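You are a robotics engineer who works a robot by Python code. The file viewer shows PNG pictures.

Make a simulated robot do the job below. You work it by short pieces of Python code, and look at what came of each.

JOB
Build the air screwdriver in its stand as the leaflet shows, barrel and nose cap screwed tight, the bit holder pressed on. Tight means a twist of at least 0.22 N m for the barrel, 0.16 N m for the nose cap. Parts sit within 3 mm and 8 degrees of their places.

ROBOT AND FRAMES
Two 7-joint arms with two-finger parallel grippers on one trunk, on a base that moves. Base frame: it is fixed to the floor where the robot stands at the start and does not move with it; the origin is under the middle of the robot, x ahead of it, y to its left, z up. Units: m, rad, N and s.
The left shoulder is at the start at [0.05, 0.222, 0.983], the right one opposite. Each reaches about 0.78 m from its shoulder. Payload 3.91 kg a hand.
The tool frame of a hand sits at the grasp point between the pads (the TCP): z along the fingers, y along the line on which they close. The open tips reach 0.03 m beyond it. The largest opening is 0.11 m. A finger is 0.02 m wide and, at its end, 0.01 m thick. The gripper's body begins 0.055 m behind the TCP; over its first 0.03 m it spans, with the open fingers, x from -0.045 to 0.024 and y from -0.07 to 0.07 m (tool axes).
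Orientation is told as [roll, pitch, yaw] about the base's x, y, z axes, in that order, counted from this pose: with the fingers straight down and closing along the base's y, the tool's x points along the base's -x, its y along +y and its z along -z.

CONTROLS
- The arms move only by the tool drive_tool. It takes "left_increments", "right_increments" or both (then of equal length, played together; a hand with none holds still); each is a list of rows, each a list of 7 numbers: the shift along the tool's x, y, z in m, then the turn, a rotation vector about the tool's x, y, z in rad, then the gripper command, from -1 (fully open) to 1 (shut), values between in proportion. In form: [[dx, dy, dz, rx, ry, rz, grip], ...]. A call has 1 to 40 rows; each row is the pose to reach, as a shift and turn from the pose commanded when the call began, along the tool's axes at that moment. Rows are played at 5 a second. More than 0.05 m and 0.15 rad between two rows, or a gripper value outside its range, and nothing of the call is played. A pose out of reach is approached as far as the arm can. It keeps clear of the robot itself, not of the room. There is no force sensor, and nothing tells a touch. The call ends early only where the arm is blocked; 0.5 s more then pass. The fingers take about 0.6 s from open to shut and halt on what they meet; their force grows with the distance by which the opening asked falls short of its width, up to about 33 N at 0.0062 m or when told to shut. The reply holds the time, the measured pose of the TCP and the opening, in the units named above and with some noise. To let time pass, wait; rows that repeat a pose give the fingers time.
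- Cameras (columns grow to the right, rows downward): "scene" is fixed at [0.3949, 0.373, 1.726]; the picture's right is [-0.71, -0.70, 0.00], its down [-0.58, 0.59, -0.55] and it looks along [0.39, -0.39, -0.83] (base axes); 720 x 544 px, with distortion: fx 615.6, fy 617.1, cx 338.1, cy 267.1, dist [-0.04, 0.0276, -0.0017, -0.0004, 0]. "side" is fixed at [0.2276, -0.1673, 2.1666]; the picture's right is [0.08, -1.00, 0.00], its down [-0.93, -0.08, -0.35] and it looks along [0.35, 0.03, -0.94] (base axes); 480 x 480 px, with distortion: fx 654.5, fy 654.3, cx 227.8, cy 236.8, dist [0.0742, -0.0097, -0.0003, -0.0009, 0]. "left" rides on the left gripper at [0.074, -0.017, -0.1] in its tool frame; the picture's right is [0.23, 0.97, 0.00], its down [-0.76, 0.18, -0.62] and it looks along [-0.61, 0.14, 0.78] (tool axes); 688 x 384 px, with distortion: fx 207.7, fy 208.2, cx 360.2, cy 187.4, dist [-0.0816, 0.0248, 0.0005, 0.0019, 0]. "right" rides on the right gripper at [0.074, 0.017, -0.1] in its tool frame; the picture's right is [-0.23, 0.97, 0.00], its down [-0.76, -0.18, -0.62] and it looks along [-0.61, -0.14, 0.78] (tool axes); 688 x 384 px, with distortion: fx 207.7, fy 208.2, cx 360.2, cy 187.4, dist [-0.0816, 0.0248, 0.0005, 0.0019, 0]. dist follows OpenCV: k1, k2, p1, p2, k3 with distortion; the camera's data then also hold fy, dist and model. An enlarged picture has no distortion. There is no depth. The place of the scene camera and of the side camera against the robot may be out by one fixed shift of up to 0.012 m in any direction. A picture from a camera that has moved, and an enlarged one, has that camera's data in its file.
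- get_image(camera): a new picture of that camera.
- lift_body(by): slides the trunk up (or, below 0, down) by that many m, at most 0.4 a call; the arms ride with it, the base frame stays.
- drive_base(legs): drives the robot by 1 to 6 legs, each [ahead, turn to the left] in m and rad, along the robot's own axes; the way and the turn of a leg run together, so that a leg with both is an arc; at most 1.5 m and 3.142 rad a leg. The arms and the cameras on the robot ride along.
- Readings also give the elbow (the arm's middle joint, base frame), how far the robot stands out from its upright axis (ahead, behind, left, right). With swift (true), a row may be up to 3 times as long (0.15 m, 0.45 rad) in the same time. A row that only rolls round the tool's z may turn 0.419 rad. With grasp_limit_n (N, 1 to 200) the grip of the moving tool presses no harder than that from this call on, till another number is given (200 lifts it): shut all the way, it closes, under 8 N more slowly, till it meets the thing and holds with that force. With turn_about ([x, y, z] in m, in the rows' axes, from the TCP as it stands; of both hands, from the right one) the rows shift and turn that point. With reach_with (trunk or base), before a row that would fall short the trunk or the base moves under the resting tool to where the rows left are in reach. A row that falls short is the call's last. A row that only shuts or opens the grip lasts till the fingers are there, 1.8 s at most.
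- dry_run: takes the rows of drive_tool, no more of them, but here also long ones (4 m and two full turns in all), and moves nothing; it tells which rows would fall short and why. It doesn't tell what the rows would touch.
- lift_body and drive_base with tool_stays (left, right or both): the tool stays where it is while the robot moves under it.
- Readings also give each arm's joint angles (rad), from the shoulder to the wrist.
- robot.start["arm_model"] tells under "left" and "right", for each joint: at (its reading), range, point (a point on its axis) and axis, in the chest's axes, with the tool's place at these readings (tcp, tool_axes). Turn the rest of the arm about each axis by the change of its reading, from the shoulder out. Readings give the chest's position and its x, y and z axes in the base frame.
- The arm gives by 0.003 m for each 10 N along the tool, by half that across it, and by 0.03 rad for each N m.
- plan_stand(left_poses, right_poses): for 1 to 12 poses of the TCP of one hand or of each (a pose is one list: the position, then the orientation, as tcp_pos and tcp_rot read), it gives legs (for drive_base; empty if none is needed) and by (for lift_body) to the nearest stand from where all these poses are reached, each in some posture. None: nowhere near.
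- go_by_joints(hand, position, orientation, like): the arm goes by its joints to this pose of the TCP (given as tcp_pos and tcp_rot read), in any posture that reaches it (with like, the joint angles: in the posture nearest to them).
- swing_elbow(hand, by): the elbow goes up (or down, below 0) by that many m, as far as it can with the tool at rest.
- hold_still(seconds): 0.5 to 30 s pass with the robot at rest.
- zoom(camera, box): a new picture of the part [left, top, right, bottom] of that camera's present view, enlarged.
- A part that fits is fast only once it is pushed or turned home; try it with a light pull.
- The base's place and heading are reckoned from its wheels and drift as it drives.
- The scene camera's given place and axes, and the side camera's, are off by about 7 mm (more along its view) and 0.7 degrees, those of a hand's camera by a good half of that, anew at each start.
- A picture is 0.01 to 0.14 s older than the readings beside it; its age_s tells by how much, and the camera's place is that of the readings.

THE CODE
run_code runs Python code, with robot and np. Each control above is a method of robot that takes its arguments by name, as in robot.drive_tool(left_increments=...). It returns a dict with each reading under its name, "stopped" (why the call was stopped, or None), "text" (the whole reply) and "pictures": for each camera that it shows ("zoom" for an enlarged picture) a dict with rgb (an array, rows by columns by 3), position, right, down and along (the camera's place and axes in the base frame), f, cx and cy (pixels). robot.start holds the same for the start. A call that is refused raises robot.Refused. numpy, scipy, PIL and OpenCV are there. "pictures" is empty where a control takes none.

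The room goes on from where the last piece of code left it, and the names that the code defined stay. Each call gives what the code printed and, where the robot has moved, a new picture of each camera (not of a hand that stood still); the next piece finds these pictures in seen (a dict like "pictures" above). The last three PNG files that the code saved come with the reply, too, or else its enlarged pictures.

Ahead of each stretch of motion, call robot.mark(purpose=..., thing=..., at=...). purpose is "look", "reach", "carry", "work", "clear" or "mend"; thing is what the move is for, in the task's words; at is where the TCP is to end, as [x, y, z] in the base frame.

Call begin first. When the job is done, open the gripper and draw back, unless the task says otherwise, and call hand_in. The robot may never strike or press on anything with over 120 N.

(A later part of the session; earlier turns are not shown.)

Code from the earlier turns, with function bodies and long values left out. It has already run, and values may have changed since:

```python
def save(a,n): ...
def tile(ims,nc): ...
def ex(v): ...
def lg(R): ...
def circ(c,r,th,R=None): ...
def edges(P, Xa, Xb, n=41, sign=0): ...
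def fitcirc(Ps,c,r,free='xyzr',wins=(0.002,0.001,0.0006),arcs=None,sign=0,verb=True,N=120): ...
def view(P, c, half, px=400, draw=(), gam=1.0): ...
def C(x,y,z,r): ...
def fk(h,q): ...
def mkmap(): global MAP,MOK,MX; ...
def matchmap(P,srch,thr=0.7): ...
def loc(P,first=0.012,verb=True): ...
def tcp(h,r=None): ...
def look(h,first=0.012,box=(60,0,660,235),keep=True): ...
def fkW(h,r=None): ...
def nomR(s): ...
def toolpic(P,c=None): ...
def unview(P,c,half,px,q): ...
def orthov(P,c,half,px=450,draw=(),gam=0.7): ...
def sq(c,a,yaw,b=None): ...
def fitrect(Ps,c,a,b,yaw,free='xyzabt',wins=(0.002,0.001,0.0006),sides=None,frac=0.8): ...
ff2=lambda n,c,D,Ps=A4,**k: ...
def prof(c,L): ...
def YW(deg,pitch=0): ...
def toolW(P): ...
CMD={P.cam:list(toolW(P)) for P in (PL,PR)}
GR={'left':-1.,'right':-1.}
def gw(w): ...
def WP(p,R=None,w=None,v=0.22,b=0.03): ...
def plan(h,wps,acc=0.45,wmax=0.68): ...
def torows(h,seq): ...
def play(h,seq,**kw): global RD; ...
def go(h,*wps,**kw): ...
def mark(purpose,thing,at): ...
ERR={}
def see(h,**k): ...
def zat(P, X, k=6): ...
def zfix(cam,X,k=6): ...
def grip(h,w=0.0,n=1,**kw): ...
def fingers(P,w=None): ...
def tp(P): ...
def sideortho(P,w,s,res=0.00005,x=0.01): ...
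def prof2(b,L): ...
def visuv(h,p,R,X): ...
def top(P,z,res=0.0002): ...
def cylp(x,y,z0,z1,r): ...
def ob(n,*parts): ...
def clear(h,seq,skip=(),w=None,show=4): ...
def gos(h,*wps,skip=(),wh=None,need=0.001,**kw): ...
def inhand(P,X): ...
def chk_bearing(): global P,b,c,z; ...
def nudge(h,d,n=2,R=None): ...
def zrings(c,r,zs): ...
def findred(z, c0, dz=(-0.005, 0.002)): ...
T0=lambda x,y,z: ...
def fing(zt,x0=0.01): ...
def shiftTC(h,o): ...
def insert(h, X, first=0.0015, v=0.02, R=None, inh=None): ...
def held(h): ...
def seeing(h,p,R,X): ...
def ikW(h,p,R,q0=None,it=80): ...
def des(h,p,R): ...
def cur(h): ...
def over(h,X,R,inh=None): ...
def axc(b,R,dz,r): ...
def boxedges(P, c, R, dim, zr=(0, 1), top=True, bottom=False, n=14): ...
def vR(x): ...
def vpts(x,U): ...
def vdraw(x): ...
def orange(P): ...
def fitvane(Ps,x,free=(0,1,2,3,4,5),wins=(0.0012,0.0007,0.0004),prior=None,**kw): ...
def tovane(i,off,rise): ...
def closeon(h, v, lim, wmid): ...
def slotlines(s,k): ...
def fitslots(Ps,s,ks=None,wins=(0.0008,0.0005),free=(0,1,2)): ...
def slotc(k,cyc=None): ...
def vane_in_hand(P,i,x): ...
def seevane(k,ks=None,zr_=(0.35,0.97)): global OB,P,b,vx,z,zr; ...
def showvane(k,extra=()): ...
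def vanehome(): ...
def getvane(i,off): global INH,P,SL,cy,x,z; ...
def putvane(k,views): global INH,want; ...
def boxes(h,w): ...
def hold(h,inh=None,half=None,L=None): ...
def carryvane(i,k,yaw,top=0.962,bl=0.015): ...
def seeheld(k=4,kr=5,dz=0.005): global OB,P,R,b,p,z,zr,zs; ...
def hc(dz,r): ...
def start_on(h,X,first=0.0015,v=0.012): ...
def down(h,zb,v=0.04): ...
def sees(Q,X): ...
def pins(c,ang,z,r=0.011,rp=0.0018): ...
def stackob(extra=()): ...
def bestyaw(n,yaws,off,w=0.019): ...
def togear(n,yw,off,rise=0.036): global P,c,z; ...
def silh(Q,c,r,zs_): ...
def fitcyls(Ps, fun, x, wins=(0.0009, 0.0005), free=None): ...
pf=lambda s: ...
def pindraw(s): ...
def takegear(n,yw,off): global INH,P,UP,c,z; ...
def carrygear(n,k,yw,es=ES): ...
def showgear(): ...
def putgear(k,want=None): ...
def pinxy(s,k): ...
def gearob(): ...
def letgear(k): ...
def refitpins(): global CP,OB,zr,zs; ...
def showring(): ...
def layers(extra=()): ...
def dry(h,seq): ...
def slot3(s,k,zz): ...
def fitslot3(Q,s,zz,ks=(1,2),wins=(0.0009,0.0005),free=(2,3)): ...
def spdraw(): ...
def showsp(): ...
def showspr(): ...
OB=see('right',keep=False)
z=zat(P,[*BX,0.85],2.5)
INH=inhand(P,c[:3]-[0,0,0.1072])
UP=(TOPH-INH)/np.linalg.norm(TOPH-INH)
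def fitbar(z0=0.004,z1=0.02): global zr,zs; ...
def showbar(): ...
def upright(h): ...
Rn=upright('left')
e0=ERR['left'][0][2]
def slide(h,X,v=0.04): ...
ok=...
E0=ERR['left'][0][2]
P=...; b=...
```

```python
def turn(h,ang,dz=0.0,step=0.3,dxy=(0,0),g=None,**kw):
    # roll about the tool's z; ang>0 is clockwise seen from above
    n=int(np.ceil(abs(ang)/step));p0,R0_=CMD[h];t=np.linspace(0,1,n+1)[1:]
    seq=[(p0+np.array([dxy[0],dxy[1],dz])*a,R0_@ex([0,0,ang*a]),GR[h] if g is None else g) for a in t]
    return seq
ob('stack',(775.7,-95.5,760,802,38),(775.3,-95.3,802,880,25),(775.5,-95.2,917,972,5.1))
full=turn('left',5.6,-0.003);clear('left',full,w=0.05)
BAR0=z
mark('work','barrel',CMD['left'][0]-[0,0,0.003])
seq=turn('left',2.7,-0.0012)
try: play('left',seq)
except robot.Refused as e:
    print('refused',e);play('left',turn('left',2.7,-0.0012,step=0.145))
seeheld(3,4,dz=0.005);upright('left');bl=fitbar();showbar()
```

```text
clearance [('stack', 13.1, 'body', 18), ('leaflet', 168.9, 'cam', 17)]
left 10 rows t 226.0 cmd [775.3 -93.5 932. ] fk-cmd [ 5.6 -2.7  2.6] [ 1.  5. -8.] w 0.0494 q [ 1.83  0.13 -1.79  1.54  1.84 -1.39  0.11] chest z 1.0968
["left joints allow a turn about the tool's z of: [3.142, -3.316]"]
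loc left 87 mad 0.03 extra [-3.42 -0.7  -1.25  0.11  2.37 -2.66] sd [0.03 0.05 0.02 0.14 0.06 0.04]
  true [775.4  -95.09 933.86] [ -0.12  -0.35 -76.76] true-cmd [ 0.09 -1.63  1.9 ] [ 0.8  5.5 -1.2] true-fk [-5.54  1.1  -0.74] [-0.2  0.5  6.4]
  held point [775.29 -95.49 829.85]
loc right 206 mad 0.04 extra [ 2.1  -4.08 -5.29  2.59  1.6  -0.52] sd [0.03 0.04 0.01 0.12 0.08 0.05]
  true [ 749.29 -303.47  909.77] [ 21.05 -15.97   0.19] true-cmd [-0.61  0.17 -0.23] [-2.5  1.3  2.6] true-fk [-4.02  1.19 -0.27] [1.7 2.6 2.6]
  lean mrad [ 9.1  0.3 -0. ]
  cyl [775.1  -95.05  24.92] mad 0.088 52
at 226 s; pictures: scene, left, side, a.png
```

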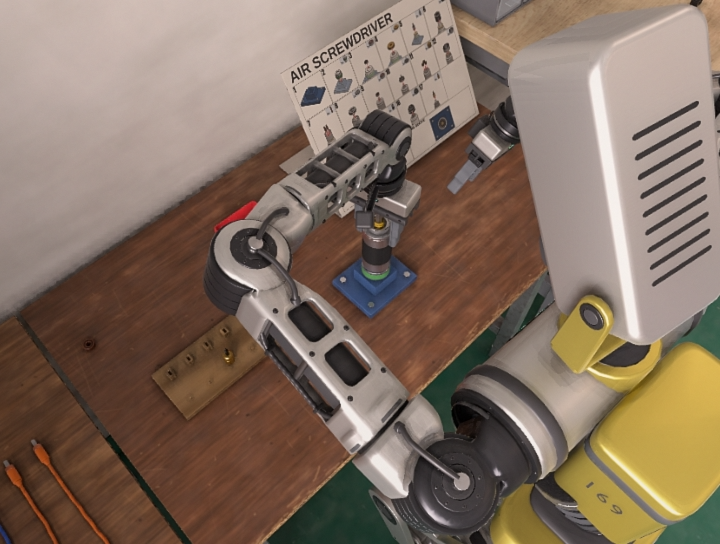

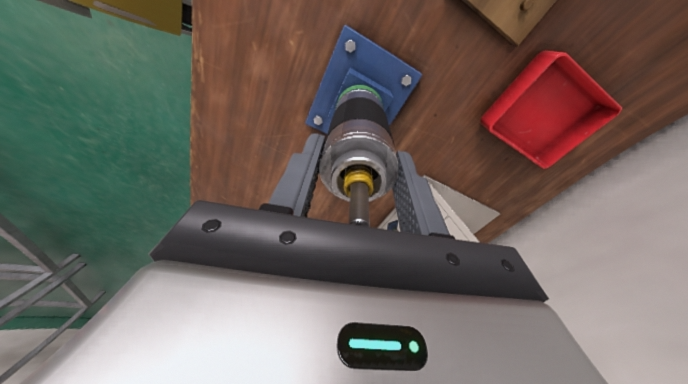

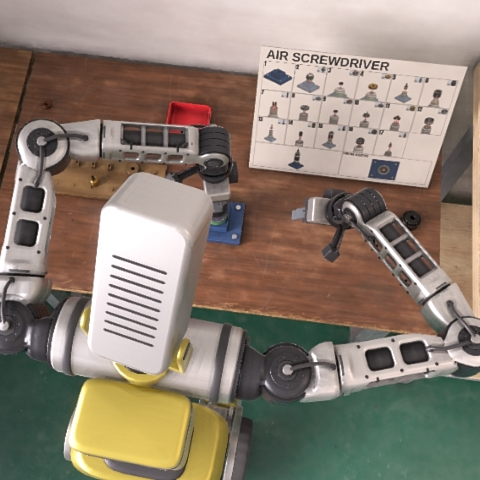

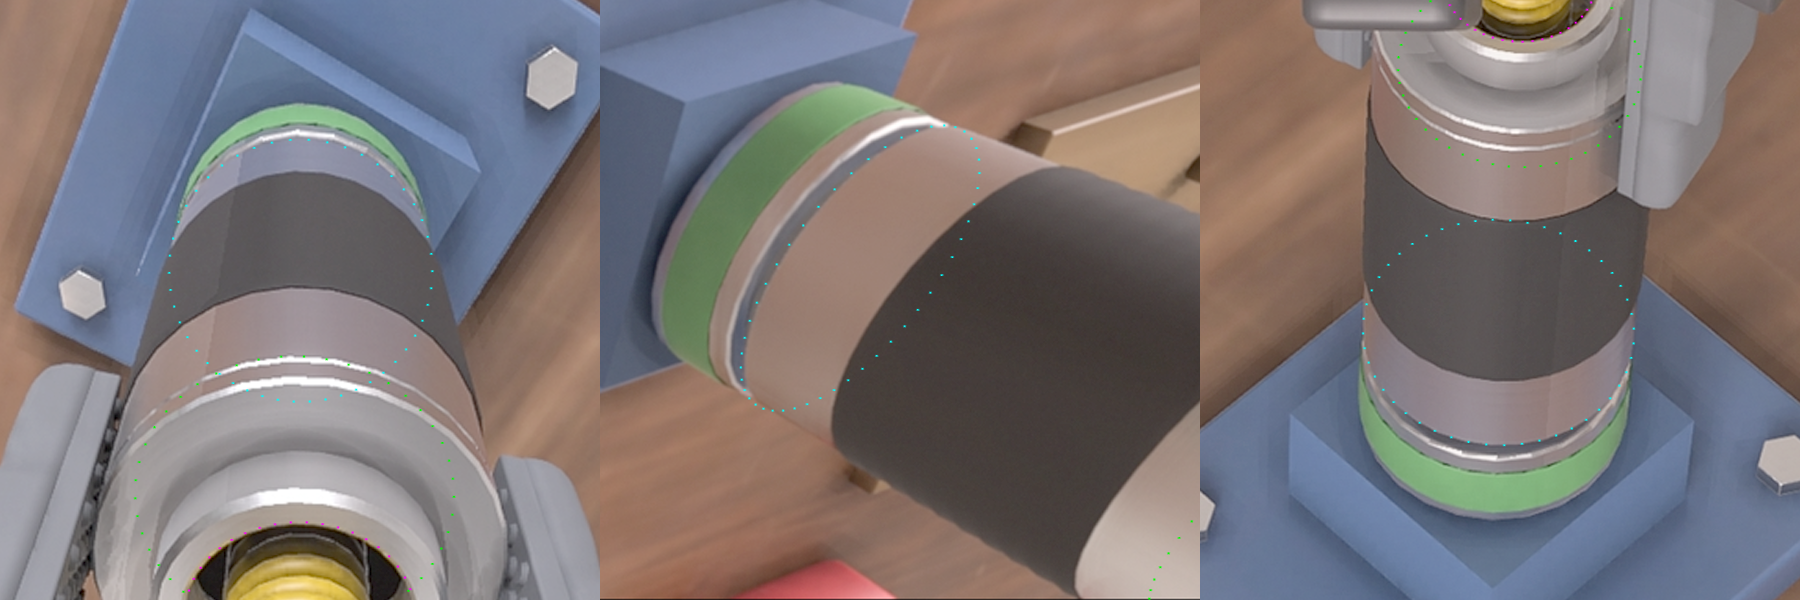

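```python
def barz(z0=None):
    # height of the barrel's foot from the lower edge of its black band, right and scene cameras
    Zr=zat(OB,[0.7751,-0.0952,b[2]+0.02],5);Zs_=zfix('scene',[0.7751,-0.0952,b[2]+0.02])
    c_=fitcirc([Zr,Zs_],[0.7751,-0.0952,b[2]+0.0235 if z0 is None else z0],0.0253,free='xyz',wins=(0.003,0.0012,0.0006),arcs='near',verb=False)
    print('  band edge',(c_[:3]*1000).round(2));return c_,Zr,Zs_
c_,Zr,Zs_=barz();BZ=[(2.7,c_[2])]
im1=[view(Q,c_[:3],0.035,600,[C(*c_)],0.7) for Q in (Zr,Zs_)]
def turn2(h,ang,dz,tilt=None,step=0.3,dxy=(0,0)):
    n=int(np.ceil(abs(ang)/step));p0,R0_=CMD[h];t=np.linspace(0,1,n+1)[1:]
    now=np.cross([0,0,-1.],R0_[:,2]);dt=np.zeros(3) if tilt is None else np.r_[np.array(tilt)/1000,0]-now
    return [(p0+np.array([dxy[0],dxy[1],dz])*a,ex(dt*min(1,2*a))@R0_@ex([0,0,ang*a]),GR[h]) for a in t]
def doturn(h,ang,dz,tilt=None,step=0.3,**kw):
    try: return play(h,turn2(h,ang,dz,tilt,step,**kw))
    except robot.Refused as e:
        print('refused',str(e)[:200]);return play(h,turn2(h,ang,dz,None,step,**kw))
doturn('left',2.95,0.0002,tilt=(-1.5,-4.5))
seeheld(3,4,dz=0.005);upright('left');c_,Zr,Zs_=barz();BZ.append((5.65,c_[2]))
save(tile(im1+[view(z,b+[0,0,0.05],0.04,600,gam=0.7)]+[view(Q,c_[:3],0.035,600,[C(*c_)],0.7) for Q in (Zr,Zs_)],3),'a.png')
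```

```text
band edge [775.1  -94.99 852.04]
left 10 rows t 228.4 cmd [775.3 -93.5 932.2] fk-cmd [ 3.9 -1.1  1.3] [ 2.  4. -2.] w 0.0494 q [ 1.68  0.15 -1.64  1.54  1.68 -1.52 -2.8 ] chest z 1.1026
["left joints allow a turn about the tool's z of: [0.175, -6.283]"]
loc left 94 mad 0.026 extra [ 7.74  3.01  2.59 -0.11  0.23 -2.23] sd [0.03 0.03 0.02 0.12 0.07 0.04]
  true [775.   -94.6  933.21] [ -0.1    0.03 114.47] true-cmd [-0.31 -1.15  1.05] [1.8 2.7 3.4] true-fk [-4.25 -0.03 -0.25] [-0.5 -1.3  5.3]
  held point [775.28 -94.81 829.2 ]
loc right 204 mad 0.042 extra [ 2.14 -4.1  -5.38  2.52  1.7  -0.53] sd [0.03 0.04 0.01 0.13 0.09 0.05]
  true [ 749.32 -303.54  909.52] [ 21.06 -15.97   0.18] true-cmd [-0.59  0.1  -0.48] [-2.4  1.3  2.4] true-fk [-2.81  0.11 -0.04] [2.1 0.5 1.9]
  lean mrad [-2.8  0.3  0. ]
  band edge [775.01 -95.08 851.38]
at 228 s; pictures: scene, left, side, a.png
```

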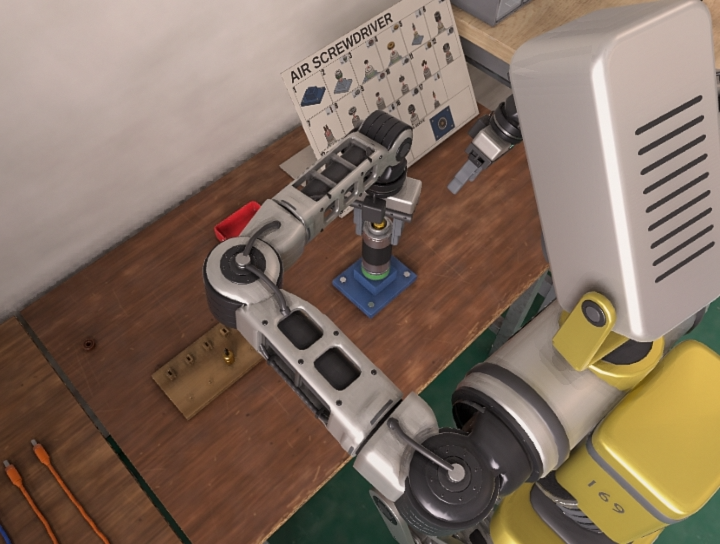

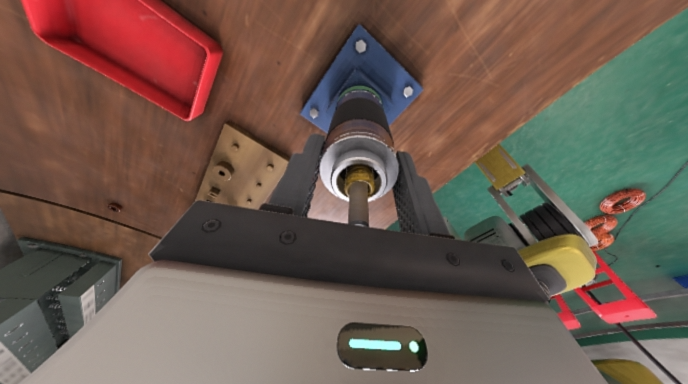

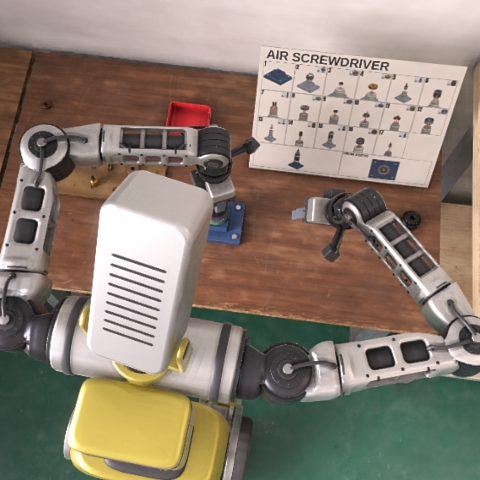

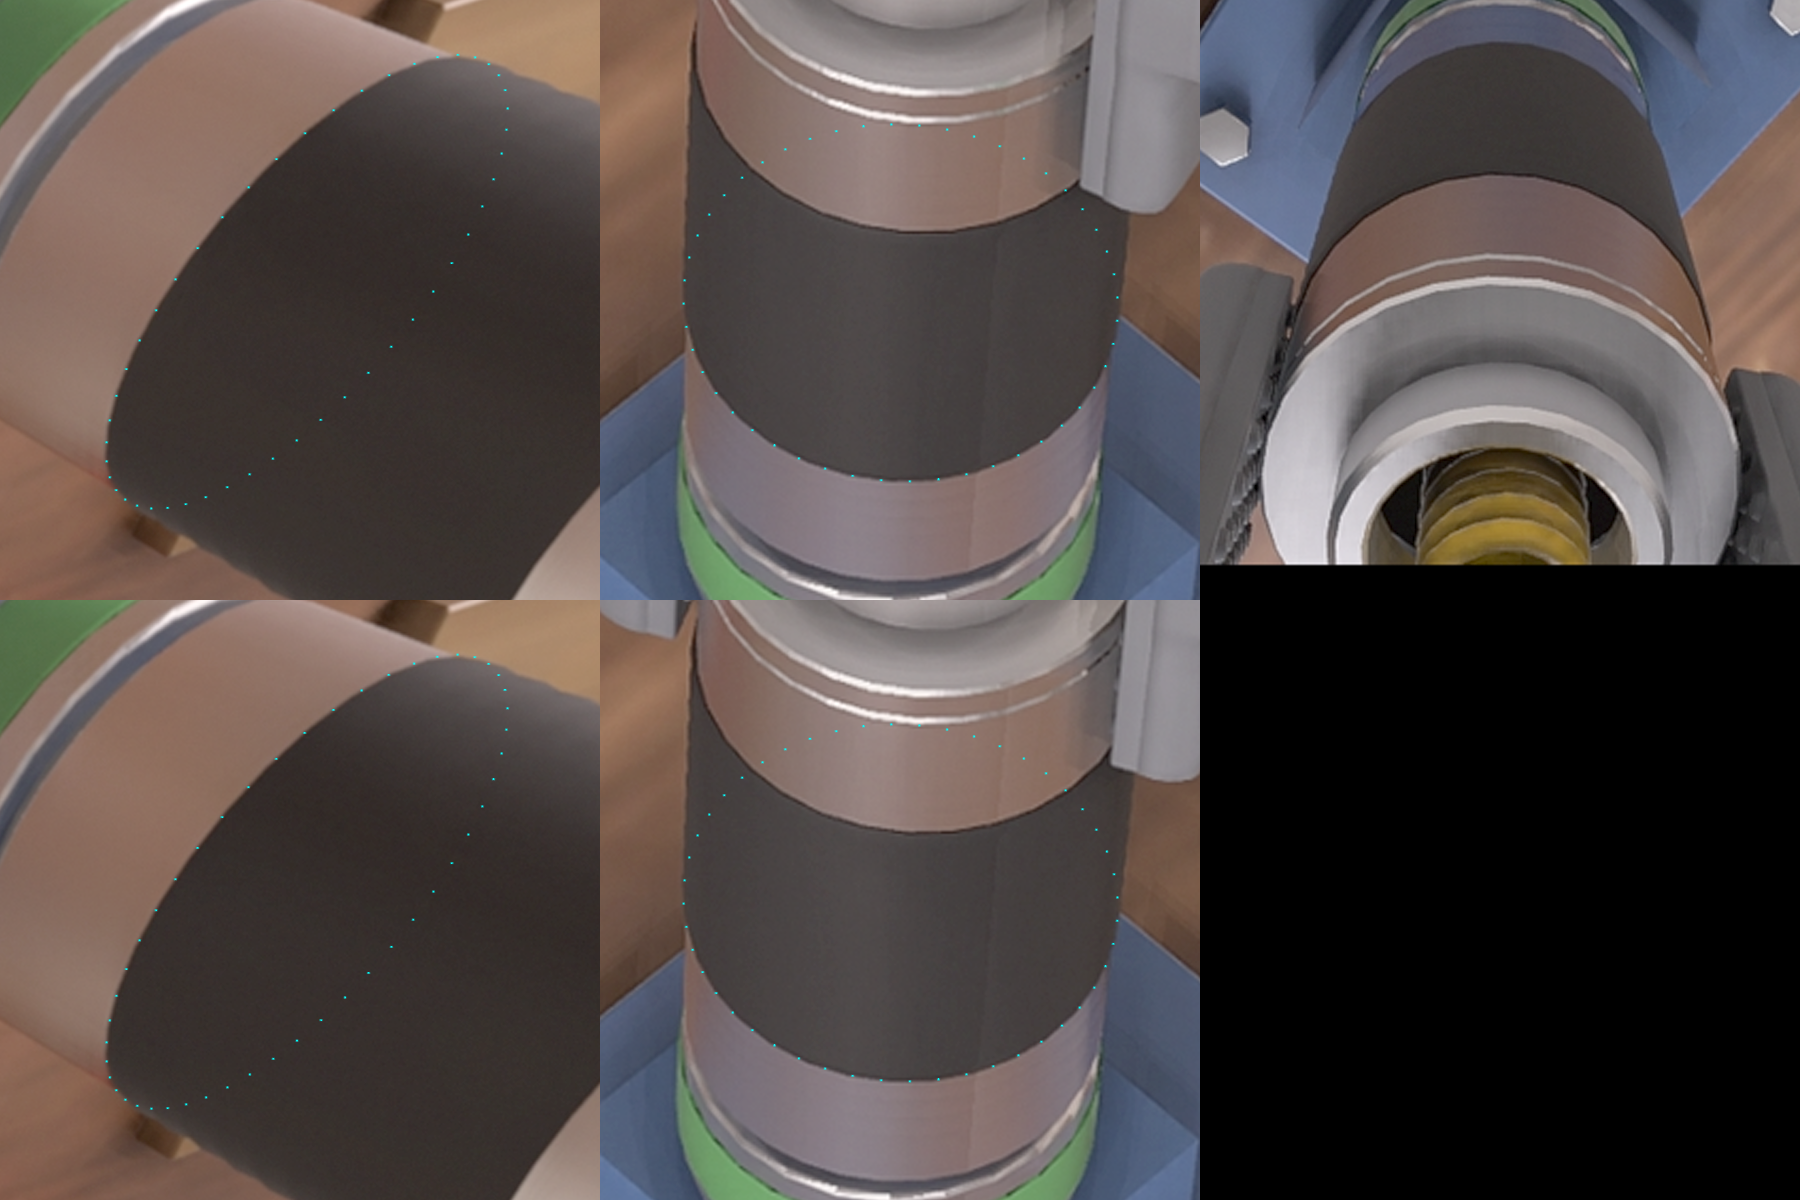

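```python
def rewind(h,ang,w,dz=0.0):
    p0,R0_=CMD[h];n=int(np.ceil(ang/0.41))
    seq=[(p0+[0,0,dz],R0_,gw(w))]*1+[(p0+[0,0,dz],R0_@ex([0,0,-ang*k/n]),gw(w)) for k in range(1,n+1)]
    grip_=[seq[0]];play(h,grip_);return play(h,seq[1:])
def lag(h): return lg(fkW(h)[1]@CMD[h][1].T)[2]*1000
def stroke(h,parts,pitch,step=0.38,thr=6):
    for a in parts:
        doturn(h,a,-pitch*a/(2*np.pi),step=step);l=lag(h);print('   lag',round(l,1))
        if l>thr: return True
    return False
rewind('left',5.62,0.060,dz=0.0015)
grip('left',0,grasp_limit_n=20)
tight=stroke('left',(2.81,2.81),0.0016)
seeheld(3,4,dz=0.005);c_,Zr,Zs_=barz(c_[2]-0.0012);print(tight)
save(tile([view(z,b+[0,0,0.05],0.04,600,gam=0.7)]+[view(Q,c_[:3]-[0,0,0.012],0.035,600,[C(*c_)],0.7) for Q in (Zr,Zs_)],3),'a.png')
```

```text
left 1 rows t 229.1 cmd [775.3 -93.5 933.7] fk-cmd [ 3.5 -1.3 -0.6] [ 3.  4. -6.] w 0.0604 q [ 1.68  0.15 -1.64  1.54  1.68 -1.52 -2.8 ] chest z 1.1024
["left joints allow a turn about the tool's z of: [0.175, -6.283]"]
left 14 rows t 232.4 cmd [775.3 -93.5 933.7] fk-cmd [ 6.5 -1.8  0.5] [ 3.  2. -3.] w 0.0604 q [ 1.96  0.08 -1.97  1.54  1.99 -1.24  2.74] chest z 1.1035
["left joints allow a turn about the tool's z of: [5.76, -0.698]"]
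left 1 rows t 233.2 cmd [775.3 -93.5 933.7] fk-cmd [ 6.2 -2.4  1. ] [ 1.  1. -0.] w 0.0491 q [ 1.96  0.08 -1.97  1.54  1.99 -1.24  2.74] chest z 1.1035
["left joints allow a turn about the tool's z of: [5.76, -0.698]"]
left 8 rows t 235.3 cmd [775.3 -93.5 933. ] fk-cmd [ 5.4 -0.6  1.5] [-1.  5. -6.] w 0.0491 q [ 1.77  0.14 -1.74  1.54  1.78 -1.44 -0.01] chest z 1.1023
["left joints allow a turn about the tool's z of: [2.967, -3.491]"]
   lag -6.2
left 8 rows t 237.5 cmd [775.3 -93.5 932.2] fk-cmd [ 4.  -2.3  1.6] [ 2.  2. -7.] w 0.0491 q [ 1.68  0.15 -1.63  1.54  1.67 -1.53 -2.8 ] chest z 1.1032
["left joints allow a turn about the tool's z of: [0.175, -6.283]"]
   lag -7.2
loc left 94 mad 0.024 extra [ 8.45  4.76  3.2  -2.25  1.44 -0.72] sd [0.03 0.03 0.02 0.11 0.07 0.04]
  true [775.24 -94.76 931.99] [ -0.13  -0.04 114.21] true-cmd [-0.06 -1.3  -0.25] [ 3.1  2.8 -1.2] true-fk [-4.09  1.04 -1.8 ] [1.1 0.5 6. ]
  held point [775.51 -94.83 827.98]
loc right 203 mad 0.037 extra [ 2.08 -4.06 -5.25  2.72  1.61 -0.54] sd [0.02 0.03 0.01 0.11 0.08 0.04]
  true [ 749.52 -303.47  909.84] [ 21.06 -15.96   0.19] true-cmd [-0.39  0.16 -0.16] [-2.3  1.4  2.6] true-fk [-2.76  0.98 -0.95] [1.  1.9 2.2]
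  band edge [775.11 -94.98 850.06]
False
at 237 s; pictures: scene, side, a.png
```

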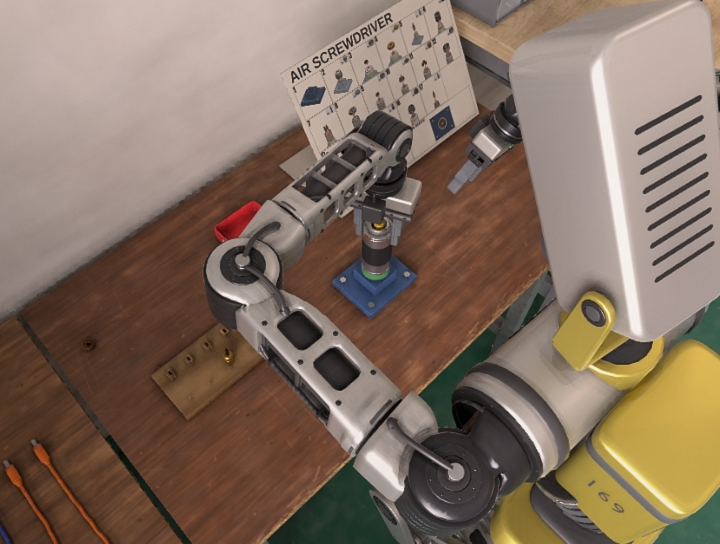

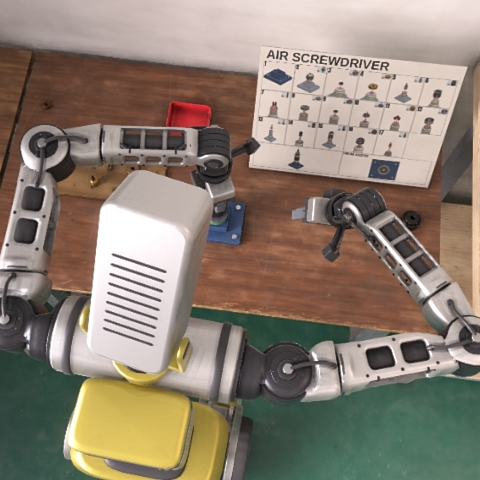

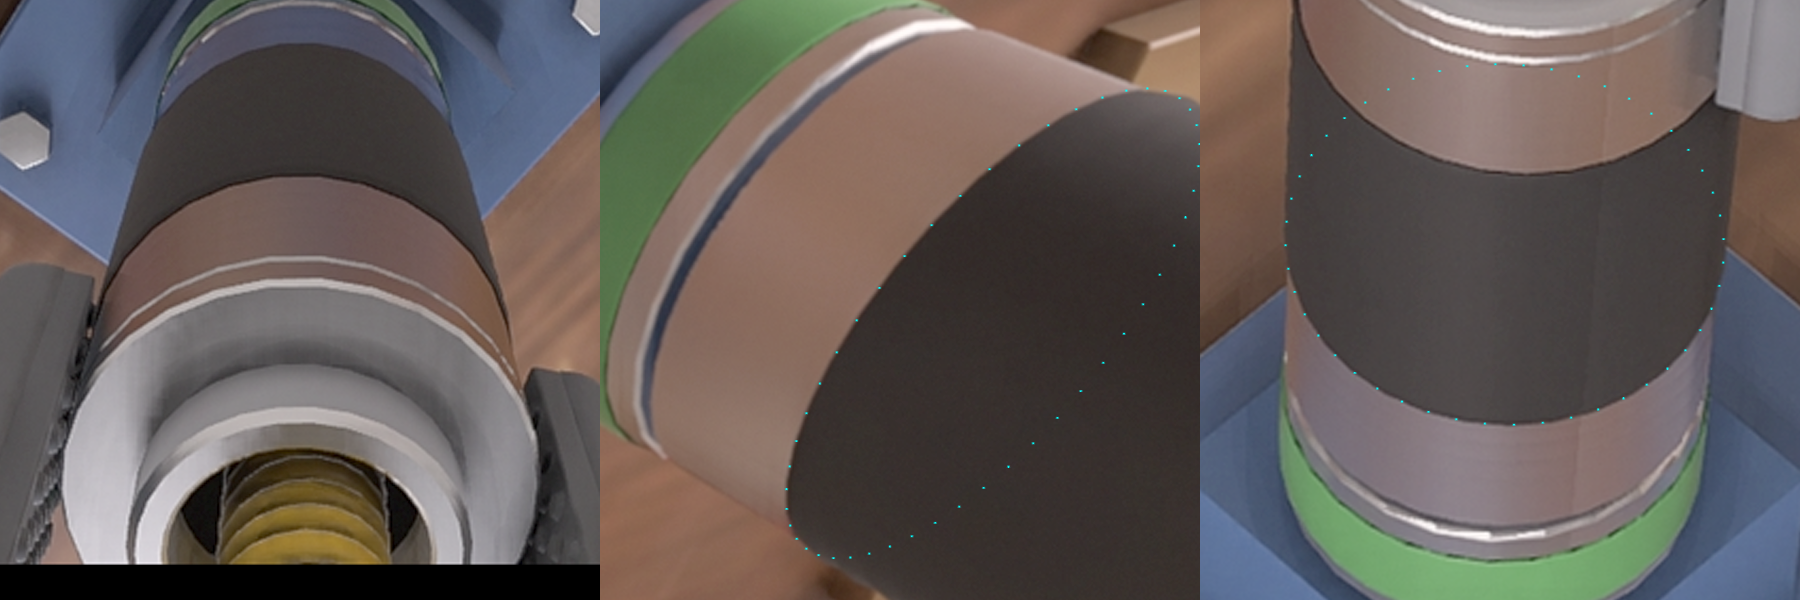

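```python
rewind('left',5.62,0.060,dz=0.0003)
grip('left',0,grasp_limit_n=20)
tight=stroke('left',(2.81,2.81),0.0016)
seeheld(3,4,dz=0.005);c_,Zr,Zs_=barz(c_[2]-0.0012);print(tight)
save(tile([view(z,b+[0,0,0.05],0.04,600,gam=0.7)]+[view(Q,c_[:3]-[0,0,0.012],0.035,600,[C(*c_)],0.7) for Q in (Zr,Zs_)],3),'a.png')
```

```text
left 1 rows t 238.0 cmd [775.3 -93.5 932.5] fk-cmd [ 4.1 -2.3  1.3] [ 2.  2. -7.] w 0.06 q [ 1.68  0.15 -1.63  1.54  1.67 -1.53 -2.8 ] chest z 1.1032
["left joints allow a turn about the tool's z of: [0.175, -6.283]"]
left 14 rows t 241.3 cmd [775.3 -93.5 932.5] fk-cmd [ 4.1 -2.9  1.6] [-1.  6.  3.] w 0.06 q [ 1.96  0.08 -1.97  1.54  1.99 -1.24  2.74] chest z 1.1028
["left joints allow a turn about the tool's z of: [5.76, -0.698]"]
left 1 rows t 242.0 cmd [775.3 -93.5 932.5] fk-cmd [ 4.2 -2.5  1.2] [ 1.  5. -2.] w 0.0494 q [ 1.96  0.08 -1.97  1.54  1.99 -1.25  2.74] chest z 1.1028
["left joints allow a turn about the tool's z of: [5.76, -0.698]"]
left 8 rows t 244.1 cmd [775.3 -93.5 931.8] fk-cmd [ 4.3 -1.6  1. ] [-1.  5. -1.] w 0.0494 q [ 1.77  0.14 -1.75  1.54  1.78 -1.43 -0.01] chest z 1.1035
["left joints allow a turn about the tool's z of: [2.967, -3.491]"]
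   lag -1.3
left 8 rows t 246.1 cmd [775.3 -93.5 931.1] fk-cmd [ 4.2 -2.4  1.1] [ 3.  4. -4.] w 0.0494 q [ 1.67  0.15 -1.62  1.54  1.67 -1.54 -2.8 ] chest z 1.1033
["left joints allow a turn about the tool's z of: [0.175, -6.283]"]
   lag -4.0
loc left 90 mad 0.023 extra [ 7.97  2.96  3.09  1.16  1.83 -0.08] sd [0.03 0.03 0.02 0.1  0.07 0.04]
  true [775.42 -95.06 930.94] [  0.    -0.06 114.37] true-cmd [ 0.12 -1.61 -0.16] [2.5 5.  1.6] true-fk [-4.13  0.77 -1.22] [-0.9  0.7  5.6]
  held point [775.46 -95.21 826.93]
loc right 204 mad 0.043 extra [ 2.17 -4.1  -5.3   2.65  1.53 -0.58] sd [0.03 0.04 0.01 0.13 0.09 0.05]
  true [ 749.46 -303.47  909.76] [ 21.06 -15.95   0.19] true-cmd [-0.45  0.16 -0.24] [-2.3  1.6  2.6] true-fk [-2.77  1.02 -0.94] [1.5 1.8 2. ]
  band edge [775.05 -94.91 848.71]
False
at 246 s; pictures: scene, side, a.png
```

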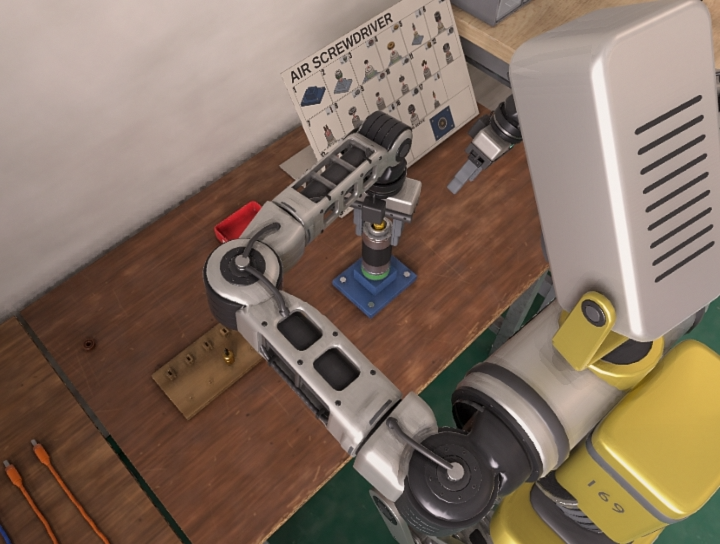

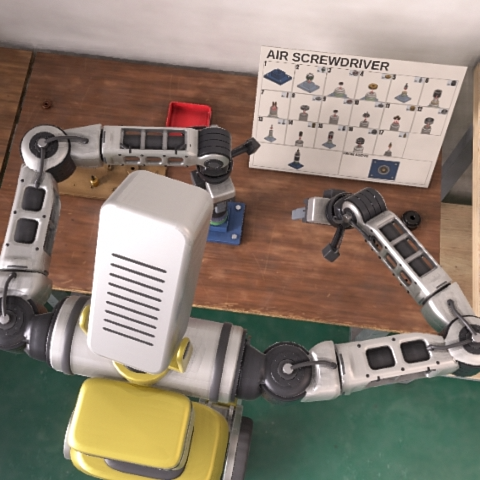

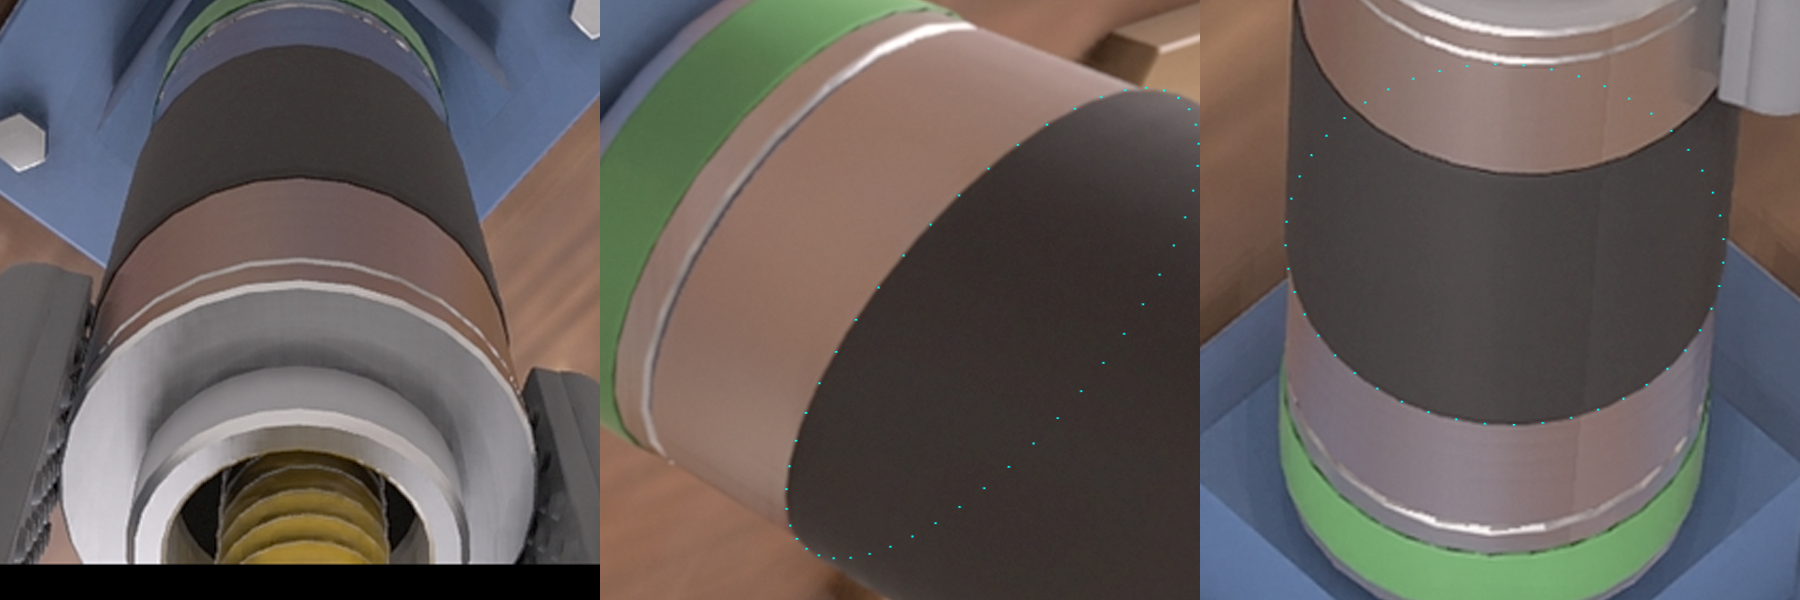

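```python
rewind('left',5.62,0.060,dz=0.0)
grip('left',0,grasp_limit_n=20)
P=see('left');Y0=ERR['left'][1][2]
tight=stroke('left',(1.7,0.4,0.4,0.4,0.4),0.0016,step=0.3,thr=5)
seeheld(3,4,dz=0.005);c_,Zr,Zs_=barz(c_[2]-0.0006);print(tight,(ERR['left'][1][2]-Y0)*1000)
save(tile([view(z,b+[0,0,0.05],0.04,600,gam=0.7)]+[view(Q,c_[:3]-[0,0,0.012],0.035,600,[C(*c_)],0.7) for Q in (Zr,Zs_)],3),'a.png')
```

```text
left 1 rows t 246.7 cmd [775.3 -93.5 931.1] fk-cmd [ 4.6 -2.1  1.1] [ 3.  4. -3.] w 0.0603 q [ 1.67  0.15 -1.62  1.54  1.67 -1.54 -2.8 ] chest z 1.1033
["left joints allow a turn about the tool's z of: [0.175, -6.283]"]
left 14 rows t 249.9 cmd [775.3 -93.5 931.1] fk-cmd [ 4.4 -2.3  1. ] [-4.  5. -0.] w 0.0603 q [ 1.94  0.09 -1.96  1.54  1.97 -1.24  2.75] chest z 1.1047
["left joints allow a turn about the tool's z of: [5.76, -0.698]"]
left 1 rows t 250.9 cmd [775.3 -93.5 931.1] fk-cmd [ 5.2 -1.9  1.3] [-4.  4.  1.] w 0.0493 q [ 1.94  0.09 -1.96  1.54  1.97 -1.24  2.75] chest z 1.1046
["left joints allow a turn about the tool's z of: [5.76, -0.698]"]
loc left 90 mad 0.035 extra [ 8.66 -0.47  1.26  1.35  1.5  -1.33] sd [0.03 0.05 0.03 0.18 0.08 0.05]
  true [775.19 -94.87 930.28] [-0.1   0.26 76.57] true-cmd [-0.12 -1.42 -0.82] [-3.3  3.9  5.1] true-fk [-5.33  0.43 -2.11] [0.8 0.3 4.6]
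left 6 rows t 252.7 cmd [775.3 -93.5 930.7] fk-cmd [ 4.4 -1.8  0.6] [1. 6. 1.] w 0.0493 q [ 1.82  0.13 -1.81  1.54  1.83 -1.38  1.09] chest z 1.1024
["left joints allow a turn about the tool's z of: [4.014, -2.443]"]
   lag 1.2
left 2 rows t 253.5 cmd [775.3 -93.5 930.6] fk-cmd [ 4.1 -2.5  0.5] [ 0.  8. 10.] w 0.0497 q [ 1.8   0.13 -1.78  1.54  1.81 -1.4   0.71] chest z 1.1025
["left joints allow a turn about the tool's z of: [3.665, -2.793]"]
   lag 10.0
loc left 201 mad 0.026 extra [-0.22 -3.04 -1.42 -0.75  1.44 -2.44] sd [0.02 0.03 0.01 0.08 0.03 0.02]
  true [775.38 -94.7  930.04] [ -0.1    0.04 -43.22] true-cmd [ 0.08 -1.25 -0.53] [ 0.7  6.3 14.3] true-fk [-4.07  1.3  -1.04] [ 0.7 -1.7  4.3]
  held point [775.02 -94.59 826.03]
loc right 205 mad 0.039 extra [ 2.16 -4.06 -5.23  2.77  1.39 -0.53] sd [0.03 0.04 0.01 0.12 0.08 0.04]
  true [ 749.51 -303.51  909.61] [ 21.06 -15.93   0.18] true-cmd [-0.4   0.12 -0.39] [-2.4  2.   2.5] true-fk [-3.01  1.08 -0.84] [1.5 2.  1.7]
  band edge [775.04 -94.84 848.25]
True 9.253990559628123
at 253 s; pictures: scene, left, side, a.png
```

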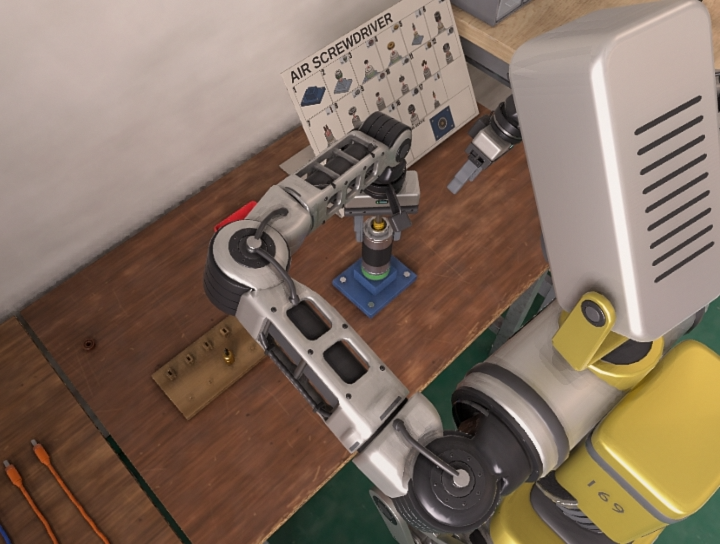

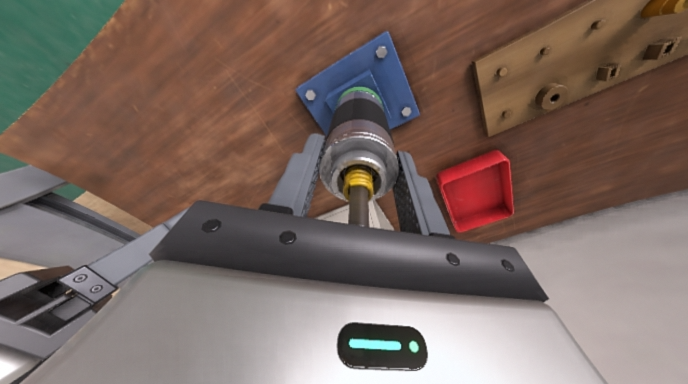

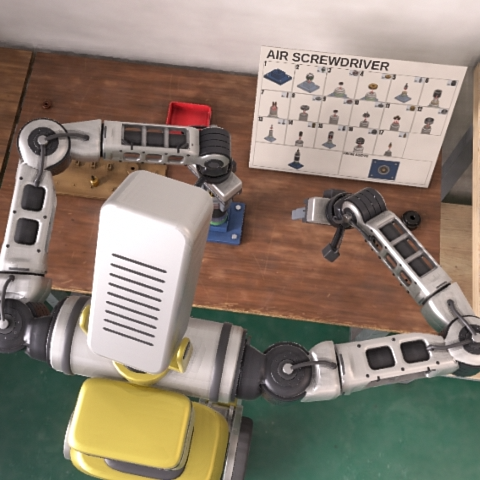

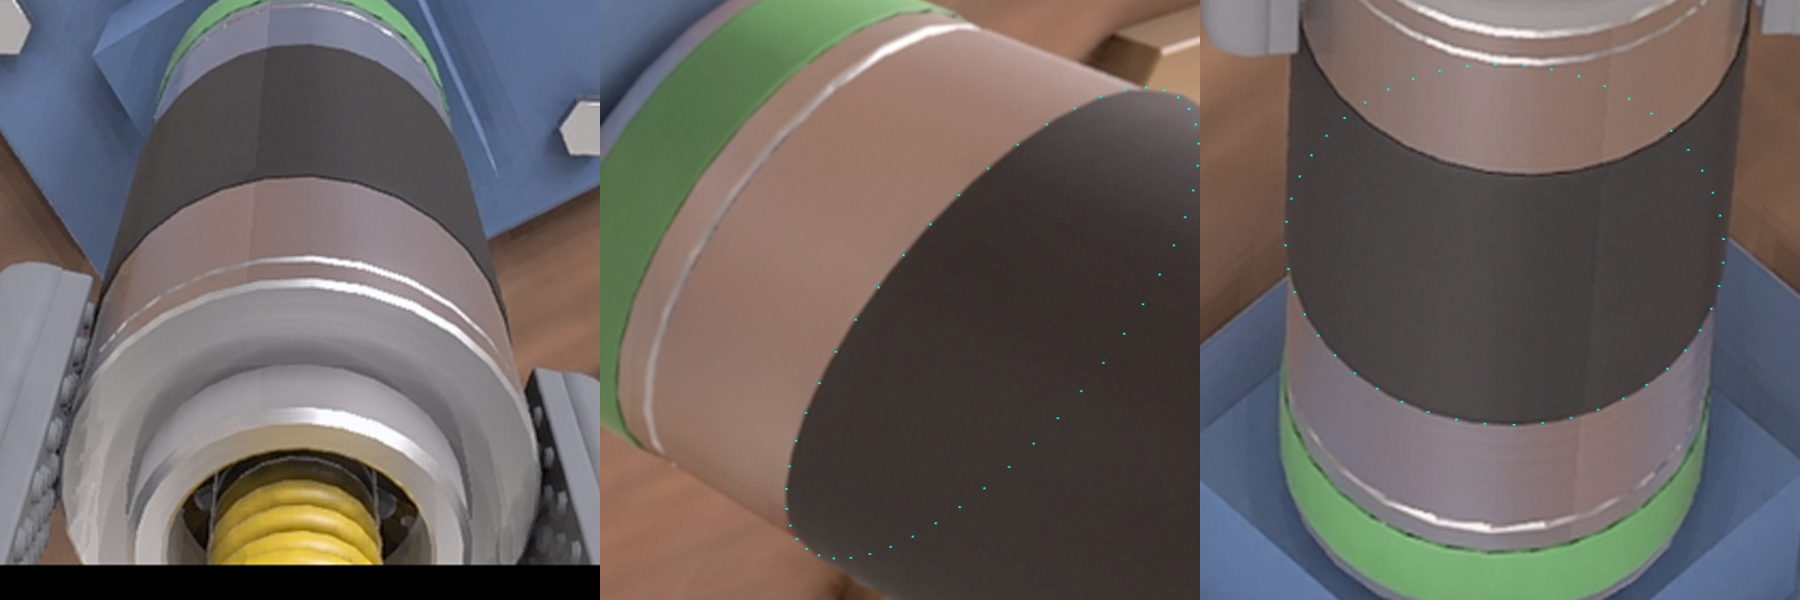

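```python
zA=z
doturn('left',0.15,0,step=0.08);print('lag',lag('left'))
seeheld(3,4,dz=0.005);c_,Zr,Zs_=barz(c_[2])
save(tile([view(Q,b+[0,0,0.085],0.035,800,gam=0.7) for Q in (zat(P,b+[0,0,0.085],2.6),)]+[view(Zr,c_[:3]-[0,0,0.012],0.035,800,[C(*c_)],0.7)],2),'a.png')
```

```text
left 2 rows t 254.2 cmd [775.3 -93.5 930.6] fk-cmd [ 4.4 -2.   0.1] [3. 7. 6.] w 0.0494 q [ 1.79  0.13 -1.77  1.54  1.8  -1.41  0.56] chest z 1.1025
["left joints allow a turn about the tool's z of: [3.491, -2.967]"]
lag 5.745940045118546
loc left 175 mad 0.032 extra [ 0.23 -1.93 -1.25 -0.04  3.23 -2.45] sd [0.02 0.03 0.01 0.09 0.04 0.02]
  true [775.46 -94.91 930.07] [ -0.04   0.09 -51.97] true-cmd [ 0.15 -1.46 -0.49] [ 2.2  6.  11.6] true-fk [-4.29  0.54 -0.61] [-0.9 -1.1  5.8]
  held point [775.17 -94.62 826.07]
loc right 204 mad 0.039 extra [ 2.03 -4.11 -5.27  2.64  1.64 -0.62] sd [0.03 0.04 0.01 0.12 0.08 0.05]
  true [ 749.45 -303.49  909.57] [ 21.06 -15.95   0.19] true-cmd [-0.46  0.15 -0.43] [-2.3  1.7  2.7] true-fk [-2.97  1.12 -0.9 ] [1.6 1.7 1.9]
  band edge [775.07 -94.85 848.23]
at 254 s; pictures: scene, left, side, a.png
```

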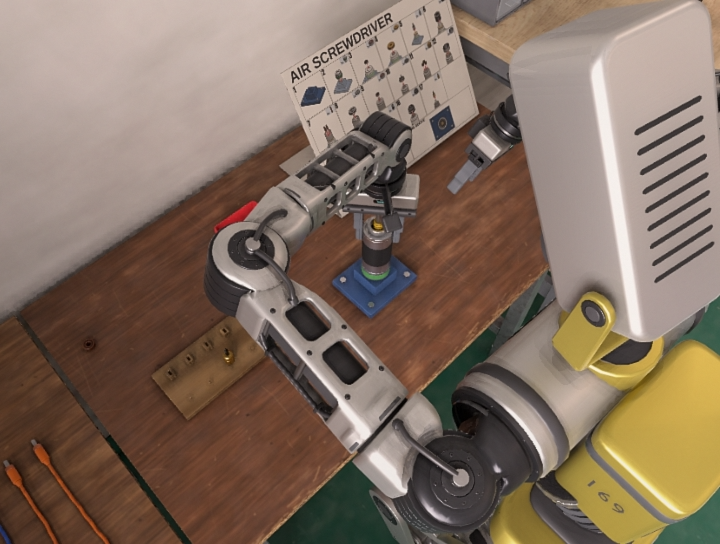

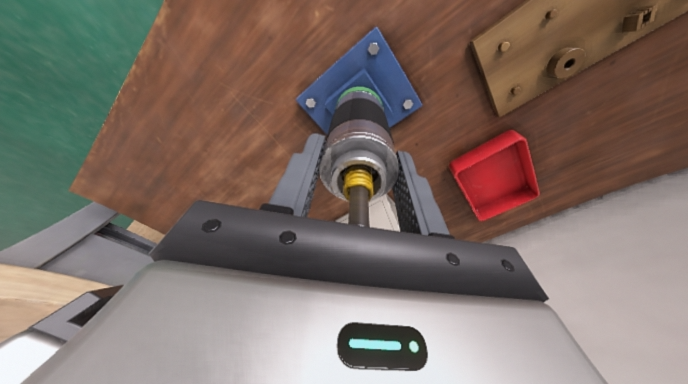

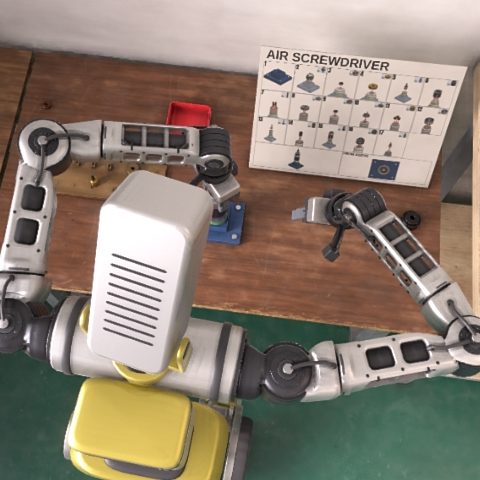

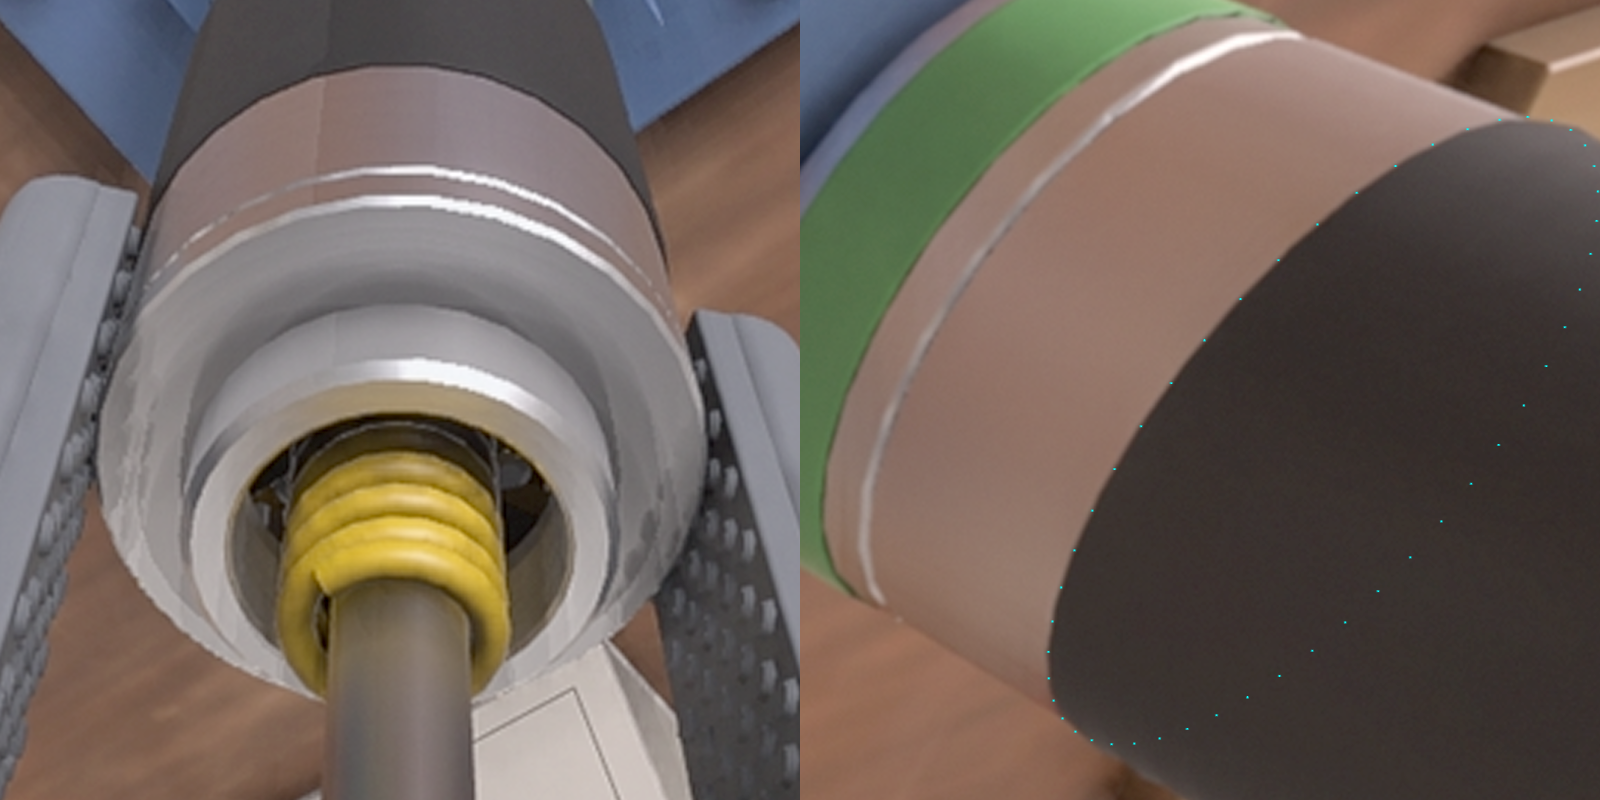

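```python
def facets(Q,c,r,a0,a1,w=0.0012,N=300,Ns=(16,20,24,28,32,36,40,48)):
    th=np.radians(np.linspace(a0,a1,N));uv,g=edges(Q,circ(c,r-w,th),circ(c,r+w,th));X=Q.onz(uv,c[2]);d=X[:,:2]-c[:2]
    rr=np.linalg.norm(d,axis=1)*1000;a=np.arctan2(d[:,1],d[:,0]);k=g>0.3*np.median(g);rr,a,th=rr[k],th[k]+((a-th+np.pi)%(2*np.pi)-np.pi)[k],th[k]
    out=[]
    for n in Ns:
        t=(a-a.mean());A=np.c_[np.vander(t,5),np.cos(n*a),np.sin(n*a)];x=np.linalg.lstsq(A,rr,rcond=None)[0]
        out.append((n,round(float(np.hypot(*x[-2:])),3),round(float(np.degrees(np.arctan2(x[-1],x[-2])/n)%(360/n)),2)))
    return out
for Q in (zA,z):
    p_,R_=toolW(Q);az=np.degrees(np.arctan2(R_[1,0],R_[0,0]))
    cc=fitcirc([Q],[0.7751,-0.0949,0.8975],0.0253,free='z',wins=(0.004,0.002,0.001),arcs=(az-50,az+50))
    print(round(az,2),facets(Q,cc[:3],0.0253,az-55,az+55))
az=np.degrees(np.arctan2(*(Zr.pose()[0]-c_[:3])[1::-1]));print(az,facets(Zr,c_[:3],0.0253,az-55,az+55,w=0.002))
save(tile([view(Q,cc[:3],0.035,700,[C(*cc)],0.7) for Q in (zA,z)],2),'a.png')
```

```text
c [775.1  -94.9  899.02] D 50.6 mad 0.077 120
136.78 [(16, 0.004, 0.27), (20, 0.006, 0.72), (24, 0.008, 11.91), (28, 0.007, 0.74), (32, 0.045, 11.23), (36, 0.005, 5.06), (40, 0.008, 1.97), (48, 0.002, 4.61)]
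  c [775.1  -94.9  899.15] D 50.6 mad 0.071 120
128.03 [(16, 0.008, 5.77), (20, 0.002, 2.51), (24, 0.009, 4.14), (28, 0.011, 0.85), (32, 0.043, 0.13), (36, 0.007, 4.06), (40, 0.004, 0.63), (48, 0.002, 5.12)]
-119.6073399375385 [(16, 0.01, 5.54), (20, 0.002, 15.54), (24, 0.005, 12.24), (28, 0.013, 11.17), (32, 0.058, 0.61), (36, 0.011, 2.01), (40, 0.01, 3.53), (48, 0.006, 3.25)]
at 254 s; pictures: a.png
```

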